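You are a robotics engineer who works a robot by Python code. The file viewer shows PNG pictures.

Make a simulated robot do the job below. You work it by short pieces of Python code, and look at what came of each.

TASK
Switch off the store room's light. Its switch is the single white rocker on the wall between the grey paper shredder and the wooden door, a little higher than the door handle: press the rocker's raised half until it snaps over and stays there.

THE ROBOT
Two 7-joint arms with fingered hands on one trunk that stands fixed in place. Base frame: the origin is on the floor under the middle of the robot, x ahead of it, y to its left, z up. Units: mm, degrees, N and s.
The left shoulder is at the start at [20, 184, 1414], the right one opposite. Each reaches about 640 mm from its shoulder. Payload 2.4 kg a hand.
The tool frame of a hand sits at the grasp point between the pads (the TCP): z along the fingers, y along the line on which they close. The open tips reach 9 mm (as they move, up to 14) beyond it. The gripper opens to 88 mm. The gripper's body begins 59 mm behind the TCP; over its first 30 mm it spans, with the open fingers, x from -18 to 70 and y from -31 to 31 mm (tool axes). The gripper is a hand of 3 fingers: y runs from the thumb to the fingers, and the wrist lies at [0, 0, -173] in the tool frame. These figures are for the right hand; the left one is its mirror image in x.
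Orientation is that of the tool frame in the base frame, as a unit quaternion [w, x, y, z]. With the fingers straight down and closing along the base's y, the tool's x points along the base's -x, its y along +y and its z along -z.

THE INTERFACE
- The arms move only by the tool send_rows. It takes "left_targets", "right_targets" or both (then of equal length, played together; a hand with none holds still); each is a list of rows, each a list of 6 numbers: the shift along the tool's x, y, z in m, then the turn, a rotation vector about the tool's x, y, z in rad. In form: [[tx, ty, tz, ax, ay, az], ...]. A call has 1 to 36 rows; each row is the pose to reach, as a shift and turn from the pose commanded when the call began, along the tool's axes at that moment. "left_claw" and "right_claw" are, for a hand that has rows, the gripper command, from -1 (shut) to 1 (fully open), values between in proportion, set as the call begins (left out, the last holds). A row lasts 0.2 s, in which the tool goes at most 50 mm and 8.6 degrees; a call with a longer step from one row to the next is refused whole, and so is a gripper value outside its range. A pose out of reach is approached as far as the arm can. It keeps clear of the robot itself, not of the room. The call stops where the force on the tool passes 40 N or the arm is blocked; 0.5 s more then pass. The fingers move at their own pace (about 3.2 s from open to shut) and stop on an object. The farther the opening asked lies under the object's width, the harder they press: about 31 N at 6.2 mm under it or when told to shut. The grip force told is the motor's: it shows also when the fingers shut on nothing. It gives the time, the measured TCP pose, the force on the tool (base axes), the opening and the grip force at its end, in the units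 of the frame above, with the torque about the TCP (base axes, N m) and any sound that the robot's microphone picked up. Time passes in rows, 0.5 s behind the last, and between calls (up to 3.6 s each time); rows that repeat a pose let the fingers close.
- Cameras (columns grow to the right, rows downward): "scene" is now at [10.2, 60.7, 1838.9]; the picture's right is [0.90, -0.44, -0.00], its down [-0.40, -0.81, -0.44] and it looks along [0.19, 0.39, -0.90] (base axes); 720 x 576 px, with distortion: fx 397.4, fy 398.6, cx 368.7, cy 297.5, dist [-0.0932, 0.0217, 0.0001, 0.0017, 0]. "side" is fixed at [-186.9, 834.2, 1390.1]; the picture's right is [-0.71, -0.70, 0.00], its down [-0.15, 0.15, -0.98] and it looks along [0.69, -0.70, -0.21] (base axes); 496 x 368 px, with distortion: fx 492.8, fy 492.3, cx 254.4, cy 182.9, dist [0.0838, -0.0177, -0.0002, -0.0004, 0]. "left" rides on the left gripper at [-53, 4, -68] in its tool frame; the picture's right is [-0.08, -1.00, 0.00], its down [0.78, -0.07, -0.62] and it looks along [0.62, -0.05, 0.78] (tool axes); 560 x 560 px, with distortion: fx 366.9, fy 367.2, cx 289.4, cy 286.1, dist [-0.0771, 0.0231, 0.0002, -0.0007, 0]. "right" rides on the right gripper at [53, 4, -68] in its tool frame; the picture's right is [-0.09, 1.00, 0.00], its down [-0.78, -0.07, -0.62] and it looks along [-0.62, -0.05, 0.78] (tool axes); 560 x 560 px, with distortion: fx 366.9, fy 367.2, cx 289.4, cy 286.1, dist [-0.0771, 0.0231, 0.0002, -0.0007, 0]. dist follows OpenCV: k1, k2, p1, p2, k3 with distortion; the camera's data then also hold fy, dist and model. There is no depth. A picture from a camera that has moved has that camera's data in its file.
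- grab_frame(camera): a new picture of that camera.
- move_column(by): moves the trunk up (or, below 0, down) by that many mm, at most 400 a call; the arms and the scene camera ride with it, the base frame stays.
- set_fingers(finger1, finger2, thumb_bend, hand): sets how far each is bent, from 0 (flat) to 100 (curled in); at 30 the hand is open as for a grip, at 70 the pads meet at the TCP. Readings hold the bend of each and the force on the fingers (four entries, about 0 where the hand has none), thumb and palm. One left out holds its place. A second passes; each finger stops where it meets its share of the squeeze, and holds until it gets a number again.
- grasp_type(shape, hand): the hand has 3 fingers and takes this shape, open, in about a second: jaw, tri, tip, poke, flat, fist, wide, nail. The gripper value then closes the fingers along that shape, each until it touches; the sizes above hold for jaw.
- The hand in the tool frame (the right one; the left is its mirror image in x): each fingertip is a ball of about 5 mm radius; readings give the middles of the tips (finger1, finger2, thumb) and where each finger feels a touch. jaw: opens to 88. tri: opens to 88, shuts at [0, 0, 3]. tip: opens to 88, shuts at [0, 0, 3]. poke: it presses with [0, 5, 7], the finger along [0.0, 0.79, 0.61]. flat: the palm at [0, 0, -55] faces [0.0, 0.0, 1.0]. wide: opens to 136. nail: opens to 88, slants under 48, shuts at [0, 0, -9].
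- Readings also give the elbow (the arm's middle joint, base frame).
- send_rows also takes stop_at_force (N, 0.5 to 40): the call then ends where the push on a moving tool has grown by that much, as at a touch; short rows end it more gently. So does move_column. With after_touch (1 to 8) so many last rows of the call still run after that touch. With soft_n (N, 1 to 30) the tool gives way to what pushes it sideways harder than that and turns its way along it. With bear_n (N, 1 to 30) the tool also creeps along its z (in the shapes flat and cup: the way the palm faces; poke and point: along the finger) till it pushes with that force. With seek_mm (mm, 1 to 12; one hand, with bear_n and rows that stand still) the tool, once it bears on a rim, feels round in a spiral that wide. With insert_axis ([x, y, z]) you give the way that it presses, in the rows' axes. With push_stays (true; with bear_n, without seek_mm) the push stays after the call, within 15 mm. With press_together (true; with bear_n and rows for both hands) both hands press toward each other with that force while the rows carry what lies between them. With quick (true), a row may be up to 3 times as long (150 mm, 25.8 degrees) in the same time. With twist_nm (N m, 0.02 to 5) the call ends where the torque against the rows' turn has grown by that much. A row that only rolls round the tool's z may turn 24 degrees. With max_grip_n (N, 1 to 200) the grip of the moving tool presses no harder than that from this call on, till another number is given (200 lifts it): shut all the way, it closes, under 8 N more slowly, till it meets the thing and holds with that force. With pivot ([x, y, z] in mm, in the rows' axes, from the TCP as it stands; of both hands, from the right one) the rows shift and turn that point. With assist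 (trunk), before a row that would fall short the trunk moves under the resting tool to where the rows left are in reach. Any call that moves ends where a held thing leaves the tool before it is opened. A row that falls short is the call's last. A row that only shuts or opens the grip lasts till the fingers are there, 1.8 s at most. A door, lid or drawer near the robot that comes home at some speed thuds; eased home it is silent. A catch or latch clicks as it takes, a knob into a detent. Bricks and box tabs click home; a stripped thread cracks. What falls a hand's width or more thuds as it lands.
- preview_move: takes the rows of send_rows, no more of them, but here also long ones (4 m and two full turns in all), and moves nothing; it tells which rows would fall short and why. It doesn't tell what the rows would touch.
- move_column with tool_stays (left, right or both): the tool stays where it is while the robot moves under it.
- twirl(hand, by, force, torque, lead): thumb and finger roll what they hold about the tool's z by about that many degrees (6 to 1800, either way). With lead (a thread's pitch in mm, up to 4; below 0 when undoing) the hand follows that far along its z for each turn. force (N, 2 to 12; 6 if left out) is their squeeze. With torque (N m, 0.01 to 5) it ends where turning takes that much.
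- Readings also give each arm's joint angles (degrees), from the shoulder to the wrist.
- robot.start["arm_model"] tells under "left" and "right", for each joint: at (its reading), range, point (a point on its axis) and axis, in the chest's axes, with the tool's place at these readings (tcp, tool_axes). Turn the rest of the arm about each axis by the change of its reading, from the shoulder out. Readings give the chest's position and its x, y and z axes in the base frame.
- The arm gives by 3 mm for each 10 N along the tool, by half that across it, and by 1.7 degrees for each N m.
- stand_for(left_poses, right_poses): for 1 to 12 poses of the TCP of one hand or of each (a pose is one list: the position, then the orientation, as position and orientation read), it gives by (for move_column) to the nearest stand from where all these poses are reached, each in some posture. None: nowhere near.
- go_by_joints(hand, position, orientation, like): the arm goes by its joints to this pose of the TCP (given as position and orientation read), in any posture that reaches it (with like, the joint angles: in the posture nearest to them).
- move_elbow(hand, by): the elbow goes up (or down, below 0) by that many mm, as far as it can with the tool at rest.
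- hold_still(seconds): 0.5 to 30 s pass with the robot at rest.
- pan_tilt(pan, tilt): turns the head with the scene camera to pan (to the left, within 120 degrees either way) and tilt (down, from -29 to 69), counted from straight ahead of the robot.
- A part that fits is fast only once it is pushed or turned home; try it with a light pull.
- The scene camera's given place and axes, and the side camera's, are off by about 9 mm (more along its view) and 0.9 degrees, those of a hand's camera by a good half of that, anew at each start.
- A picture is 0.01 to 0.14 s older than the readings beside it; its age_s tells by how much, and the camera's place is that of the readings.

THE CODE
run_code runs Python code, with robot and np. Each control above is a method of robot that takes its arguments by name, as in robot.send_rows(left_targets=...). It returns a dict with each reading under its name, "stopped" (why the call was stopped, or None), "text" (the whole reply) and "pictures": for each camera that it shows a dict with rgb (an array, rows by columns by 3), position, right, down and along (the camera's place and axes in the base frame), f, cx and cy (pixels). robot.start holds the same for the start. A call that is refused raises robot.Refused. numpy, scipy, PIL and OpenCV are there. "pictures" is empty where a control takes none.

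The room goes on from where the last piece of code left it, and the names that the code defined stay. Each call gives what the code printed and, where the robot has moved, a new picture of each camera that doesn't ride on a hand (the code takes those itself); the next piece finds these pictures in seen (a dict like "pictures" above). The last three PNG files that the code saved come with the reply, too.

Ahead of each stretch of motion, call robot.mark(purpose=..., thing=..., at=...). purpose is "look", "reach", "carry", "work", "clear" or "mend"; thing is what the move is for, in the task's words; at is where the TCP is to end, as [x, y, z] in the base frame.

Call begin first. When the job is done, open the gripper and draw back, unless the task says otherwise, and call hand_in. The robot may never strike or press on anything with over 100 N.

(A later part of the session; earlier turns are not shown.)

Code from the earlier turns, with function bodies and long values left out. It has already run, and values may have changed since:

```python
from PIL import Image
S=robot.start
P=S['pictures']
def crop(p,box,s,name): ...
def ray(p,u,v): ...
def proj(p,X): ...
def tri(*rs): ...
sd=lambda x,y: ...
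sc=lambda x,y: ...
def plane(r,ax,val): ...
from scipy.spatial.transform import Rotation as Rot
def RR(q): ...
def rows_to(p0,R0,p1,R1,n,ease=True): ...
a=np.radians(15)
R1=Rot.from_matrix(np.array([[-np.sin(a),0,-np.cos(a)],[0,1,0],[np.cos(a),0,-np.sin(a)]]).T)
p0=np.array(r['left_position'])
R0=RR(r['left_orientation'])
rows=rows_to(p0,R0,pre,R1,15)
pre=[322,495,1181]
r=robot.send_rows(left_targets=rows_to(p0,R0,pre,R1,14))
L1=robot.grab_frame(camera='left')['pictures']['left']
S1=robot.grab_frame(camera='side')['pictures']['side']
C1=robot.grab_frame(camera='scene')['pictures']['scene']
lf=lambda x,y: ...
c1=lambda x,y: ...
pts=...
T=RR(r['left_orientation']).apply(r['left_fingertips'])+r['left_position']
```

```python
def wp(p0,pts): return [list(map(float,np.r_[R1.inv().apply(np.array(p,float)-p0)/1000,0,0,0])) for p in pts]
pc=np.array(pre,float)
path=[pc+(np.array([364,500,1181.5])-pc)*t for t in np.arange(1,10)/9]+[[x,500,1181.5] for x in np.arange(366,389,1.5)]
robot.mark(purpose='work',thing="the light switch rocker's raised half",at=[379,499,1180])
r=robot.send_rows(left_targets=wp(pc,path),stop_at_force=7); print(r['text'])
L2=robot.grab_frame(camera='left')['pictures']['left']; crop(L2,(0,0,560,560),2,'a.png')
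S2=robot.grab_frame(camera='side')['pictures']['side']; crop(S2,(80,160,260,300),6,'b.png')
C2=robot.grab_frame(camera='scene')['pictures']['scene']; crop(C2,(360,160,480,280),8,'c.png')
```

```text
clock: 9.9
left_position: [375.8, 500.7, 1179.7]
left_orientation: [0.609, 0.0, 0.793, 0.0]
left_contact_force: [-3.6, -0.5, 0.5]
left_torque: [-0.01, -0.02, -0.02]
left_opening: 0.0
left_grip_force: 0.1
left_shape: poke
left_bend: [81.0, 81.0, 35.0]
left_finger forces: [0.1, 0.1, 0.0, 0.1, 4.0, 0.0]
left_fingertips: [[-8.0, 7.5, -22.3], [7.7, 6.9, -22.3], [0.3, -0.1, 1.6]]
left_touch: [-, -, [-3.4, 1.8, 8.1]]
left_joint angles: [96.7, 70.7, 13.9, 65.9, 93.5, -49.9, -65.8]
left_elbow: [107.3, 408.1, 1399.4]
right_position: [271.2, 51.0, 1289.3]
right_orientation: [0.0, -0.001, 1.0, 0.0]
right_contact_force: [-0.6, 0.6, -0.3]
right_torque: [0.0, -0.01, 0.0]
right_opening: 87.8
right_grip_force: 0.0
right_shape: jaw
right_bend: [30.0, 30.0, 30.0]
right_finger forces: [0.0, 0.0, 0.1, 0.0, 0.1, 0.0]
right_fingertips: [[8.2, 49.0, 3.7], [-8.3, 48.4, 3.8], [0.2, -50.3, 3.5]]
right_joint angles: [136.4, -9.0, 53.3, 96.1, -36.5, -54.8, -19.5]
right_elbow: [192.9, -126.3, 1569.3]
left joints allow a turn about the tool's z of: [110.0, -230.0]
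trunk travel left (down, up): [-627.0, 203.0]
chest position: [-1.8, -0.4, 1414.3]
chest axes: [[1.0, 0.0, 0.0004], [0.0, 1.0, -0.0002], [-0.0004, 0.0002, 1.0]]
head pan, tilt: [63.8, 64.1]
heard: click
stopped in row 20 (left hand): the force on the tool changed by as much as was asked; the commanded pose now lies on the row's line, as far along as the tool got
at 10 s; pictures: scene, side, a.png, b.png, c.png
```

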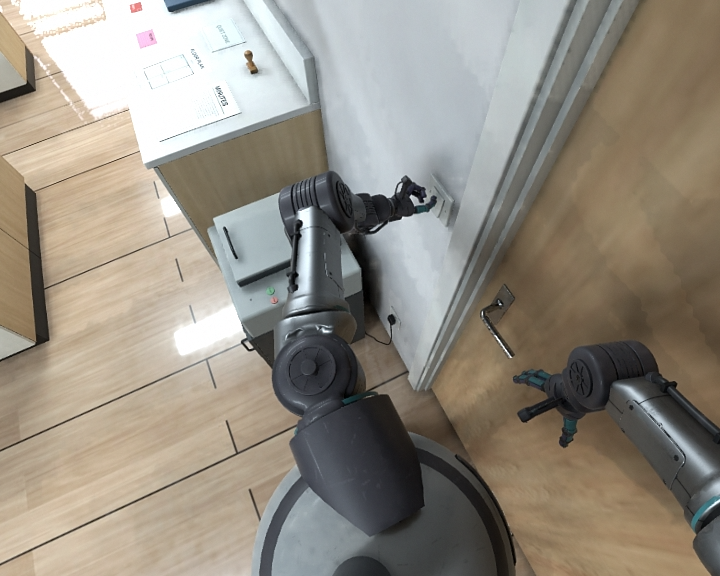

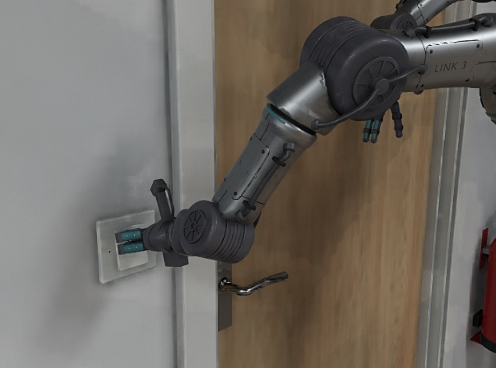

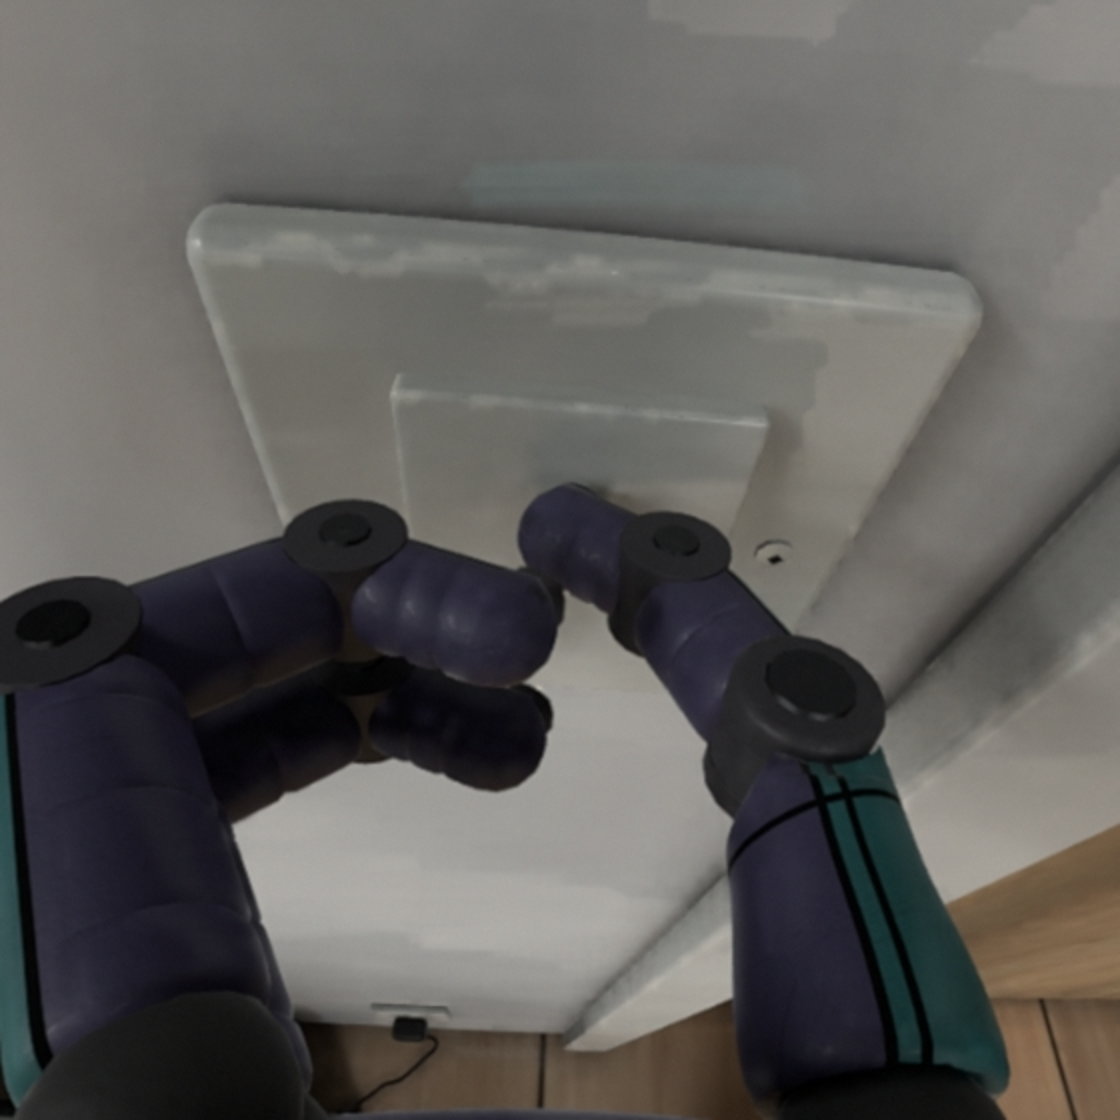

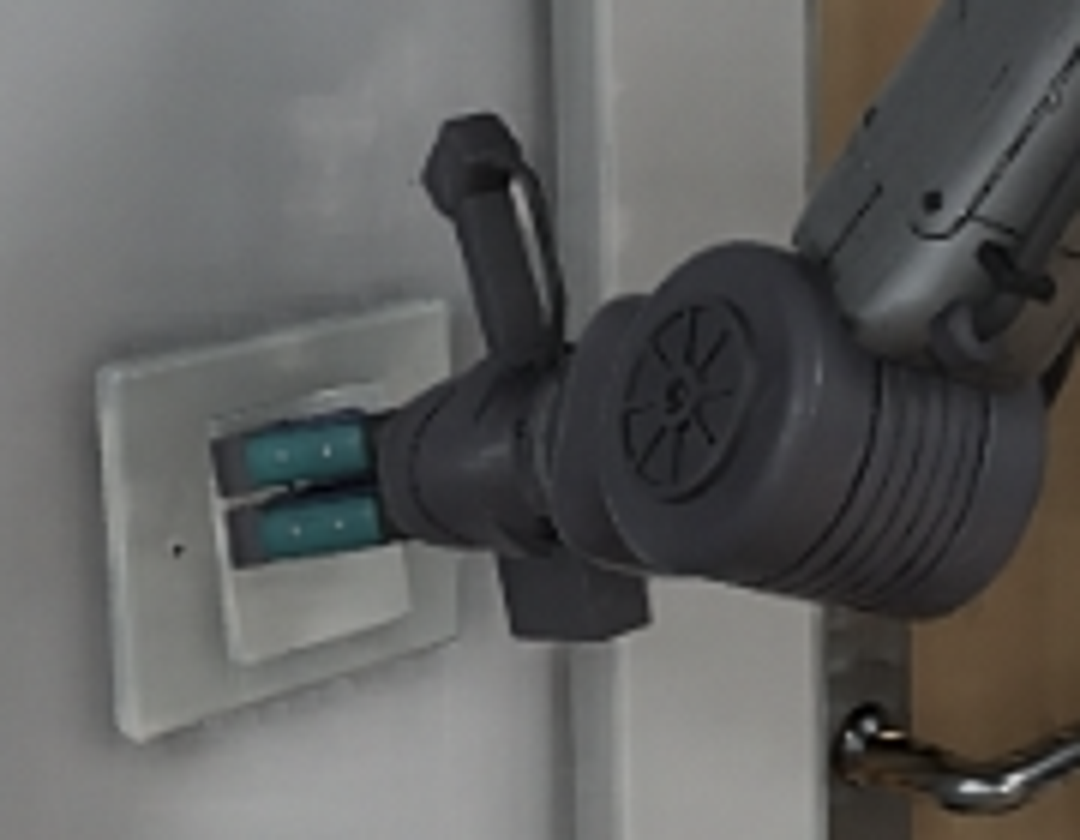

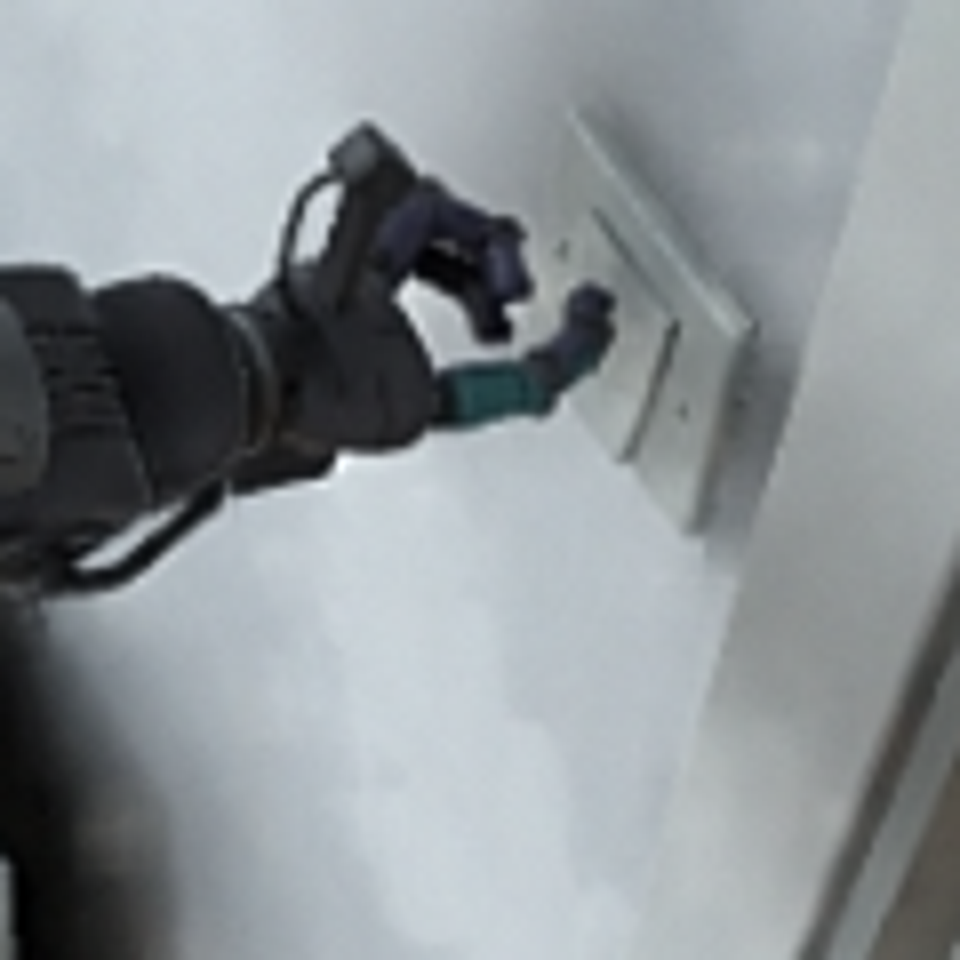

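```python
pc=np.array(r['left_position']); end=[255,495,1200]
robot.mark(purpose='clear',thing='the light switch rocker',at=end)
r=robot.send_rows(left_targets=rows_to(pc,R1,end,R1,7)); print(r['text'])
r=robot.grasp_type(shape='jaw',hand='left'); print(r['text'])
L3=robot.grab_frame(camera='left')['pictures']['left']; crop(L3,(140,0,420,220),4,'a.png')
S3=robot.grab_frame(camera='side')['pictures']['side']
C3=robot.grab_frame(camera='scene')['pictures']['scene']
def pair(a,b,box,s,name):
    x0,y0,x1,y1=box; im=Image.fromarray(np.hstack([a['rgb'][y0:y1,x0:x1],b['rgb'][y0:y1,x0:x1]])); im.resize((im.width*s,im.height*s),Image.BICUBIC).save(name)
pair(P['side'],S3,(85,200,170,290),7,'b.png'); pair(C1,C3,(415,165,470,235),10,'c.png')
```

```text
clock: 11.7
left_position: [255.3, 495.8, 1199.9]
left_orientation: [0.61, -0.002, 0.793, 0.001]
left_contact_force: [-0.2, -0.7, 0.3]
left_torque: [0.02, 0.03, -0.01]
left_opening: 0.0
left_grip_force: 0.1
left_shape: poke
left_bend: [81.0, 81.0, 34.0]
left_finger forces: [0.0, 0.0, 0.0, 0.0, 0.0, 0.0]
left_fingertips: [[-8.0, 7.5, -22.3], [7.7, 6.9, -22.3], [-0.5, -0.4, 2.5]]
left_joint angles: [97.2, 114.9, 44.3, 91.0, 42.2, -30.3, -56.6]
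left_elbow: [-59.4, 411.1, 1384.0]
right_position: [271.7, 51.1, 1289.1]
right_orientation: [0.0, -0.001, 1.0, 0.0]
right_contact_force: [0.1, -0.2, -0.1]
right_torque: [0.04, 0.01, -0.02]
right_opening: 87.8
right_grip_force: 0.0
right_shape: jaw
right_bend: [30.0, 30.0, 30.0]
right_finger forces: [0.0, 0.0, 0.1, 0.0, 0.0, 0.0]
right_fingertips: [[8.2, 49.0, 3.7], [-8.3, 48.4, 3.8], [0.2, -50.3, 3.5]]
right_joint angles: [136.3, -9.1, 53.3, 96.1, -36.5, -54.7, -19.4]
right_elbow: [192.9, -126.3, 1569.3]
left joints allow a turn about the tool's z of: [190.0, -240.0]
trunk travel left (down, up): [-627.0, 203.0]
chest position: [0.8, 0.4, 1414.8]
chest axes: [[1.0, 0.0, -0.0002], [0.0, 1.0, -0.0002], [0.0002, 0.0002, 1.0]]
head pan, tilt: [63.7, 64.1]
clock: 12.6
left_position: [255.6, 495.8, 1199.8]
left_orientation: [0.609, -0.002, 0.793, 0.001]
left_contact_force: [-0.4, 0.1, -0.1]
left_torque: [0.01, -0.02, -0.03]
left_opening: 87.0
left_grip_force: 0.0
left_shape: jaw
left_bend: [32.0, 32.0, 31.0]
left_finger forces: [0.1, 0.0, 0.0, 0.0, 0.0, 0.0]
left_fingertips: [[-8.4, 47.3, 4.1], [7.0, 47.5, 4.0], [0.0, -48.5, 3.1]]
left_joint angles: [97.3, 114.8, 44.2, 90.9, 42.2, -30.3, -56.6]
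left_elbow: [-59.4, 411.1, 1384.0]
right_position: [271.6, 51.1, 1289.1]
right_orientation: [0.0, -0.001, 1.0, 0.0]
right_contact_force: [0.7, -0.5, -0.5]
right_torque: [0.0, 0.01, -0.01]
right_opening: 87.8
right_grip_force: 0.1
right_shape: jaw
right_bend: [30.0, 30.0, 30.0]
right_finger forces: [0.0, 0.0, 0.0, 0.0, 0.0, 0.0]
right_fingertips: [[8.2, 49.0, 3.7], [-8.3, 48.4, 3.8], [0.2, -50.3, 3.5]]
right_joint angles: [136.3, -9.1, 53.3, 96.1, -36.5, -54.7, -19.4]
right_elbow: [192.9, -126.3, 1569.3]
trunk travel left (down, up): [-627.0, 203.0]
chest position: [0.7, 0.4, 1414.8]
chest axes: [[1.0, 0.0, -0.0001], [0.0, 1.0, -0.0002], [0.0001, 0.0002, 1.0]]
head pan, tilt: [63.7, 64.1]
at 13 s; pictures: scene, side, a.png, b.png, c.png
```

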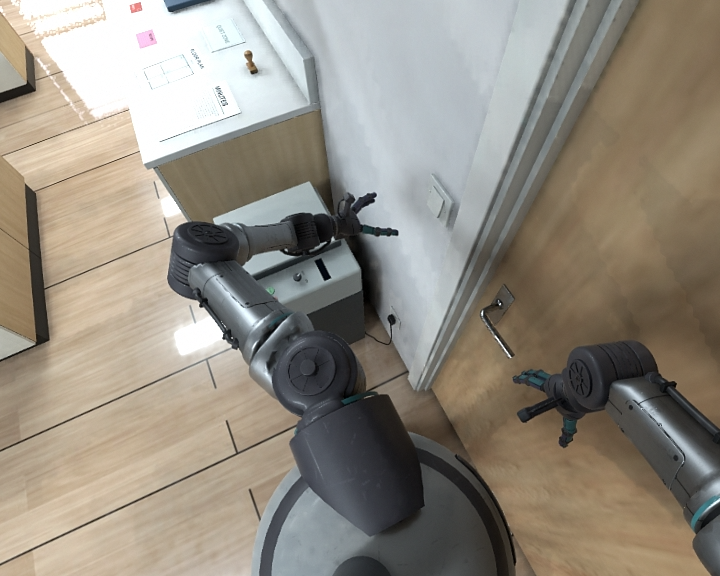

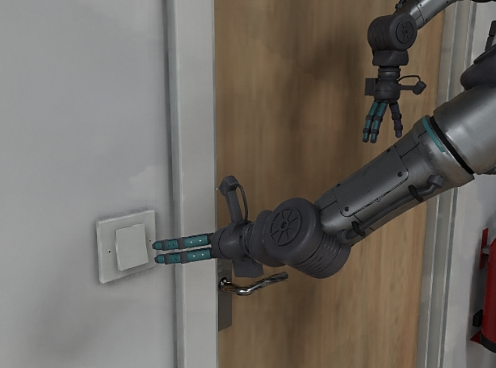

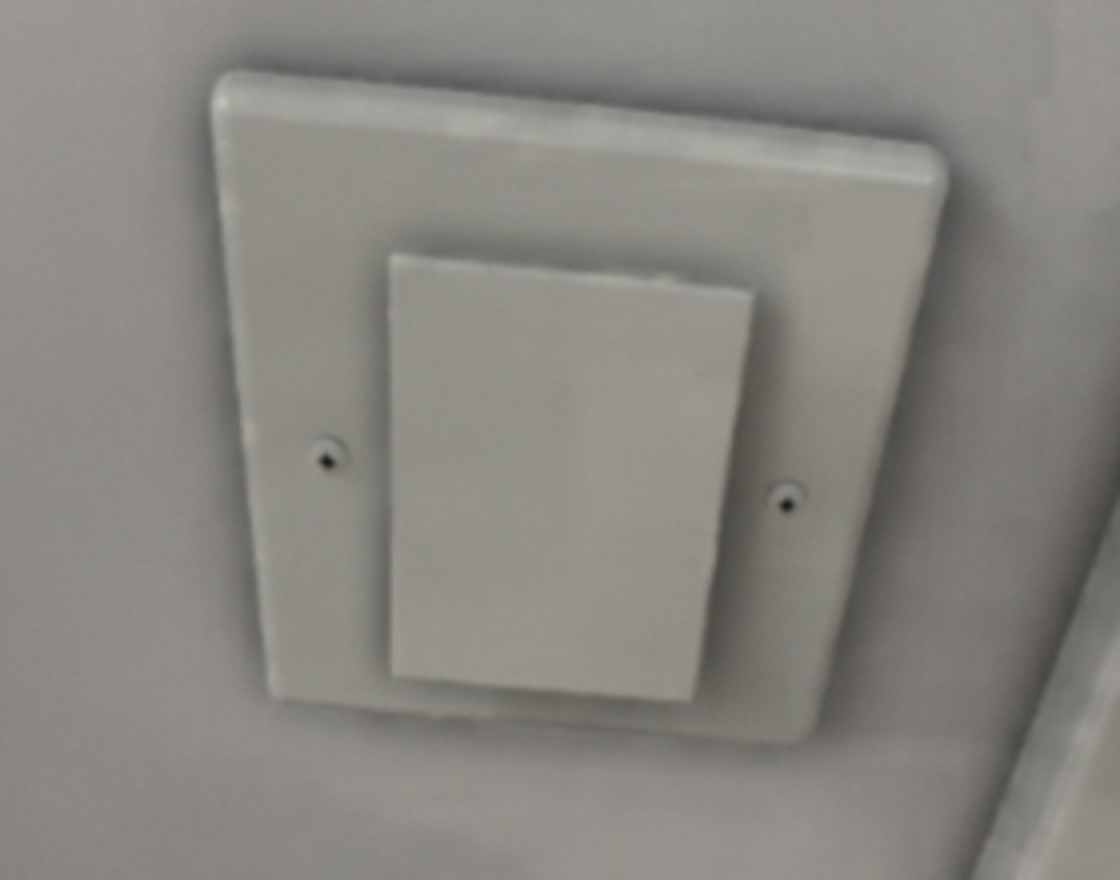

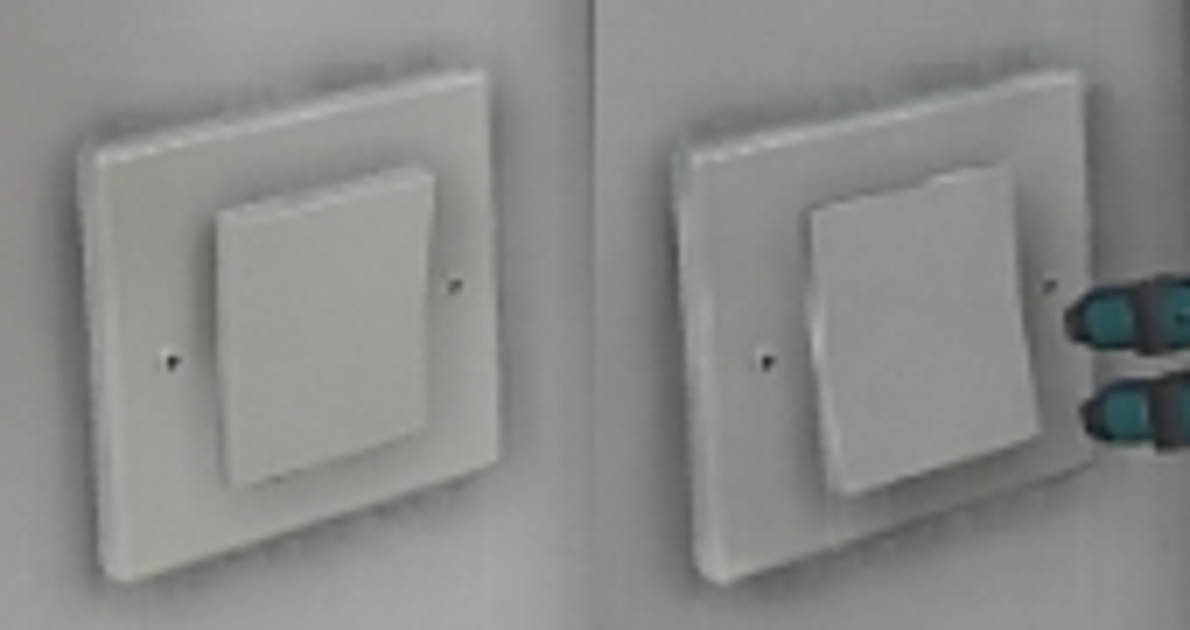

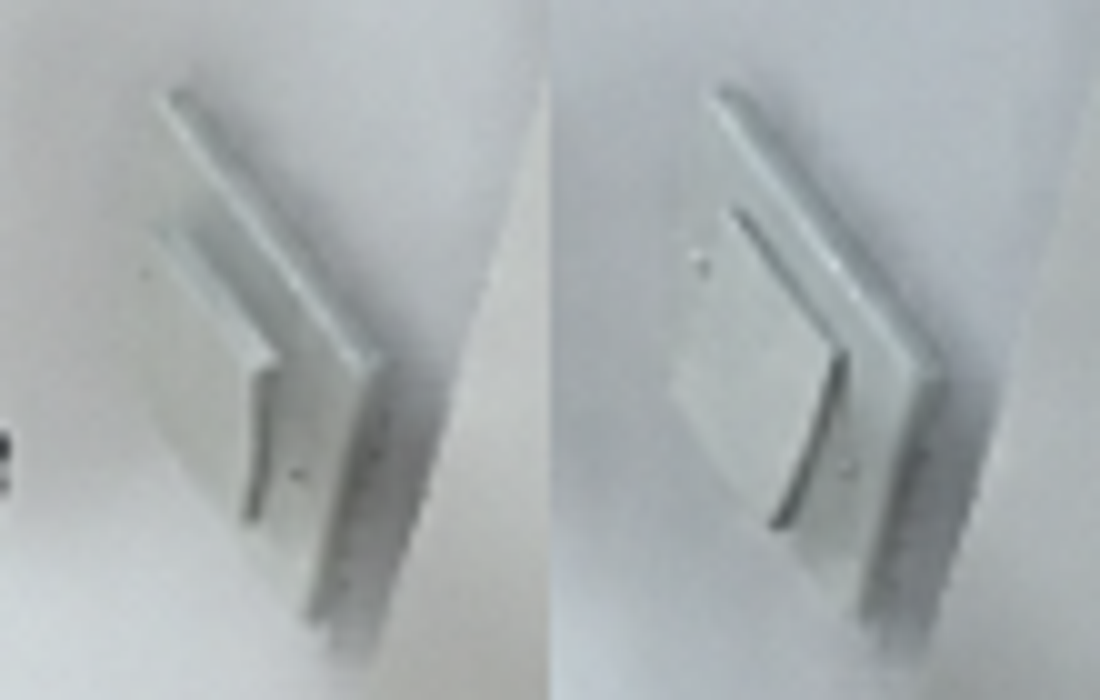

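Request:
hand_in()

```text
Handed in.
```

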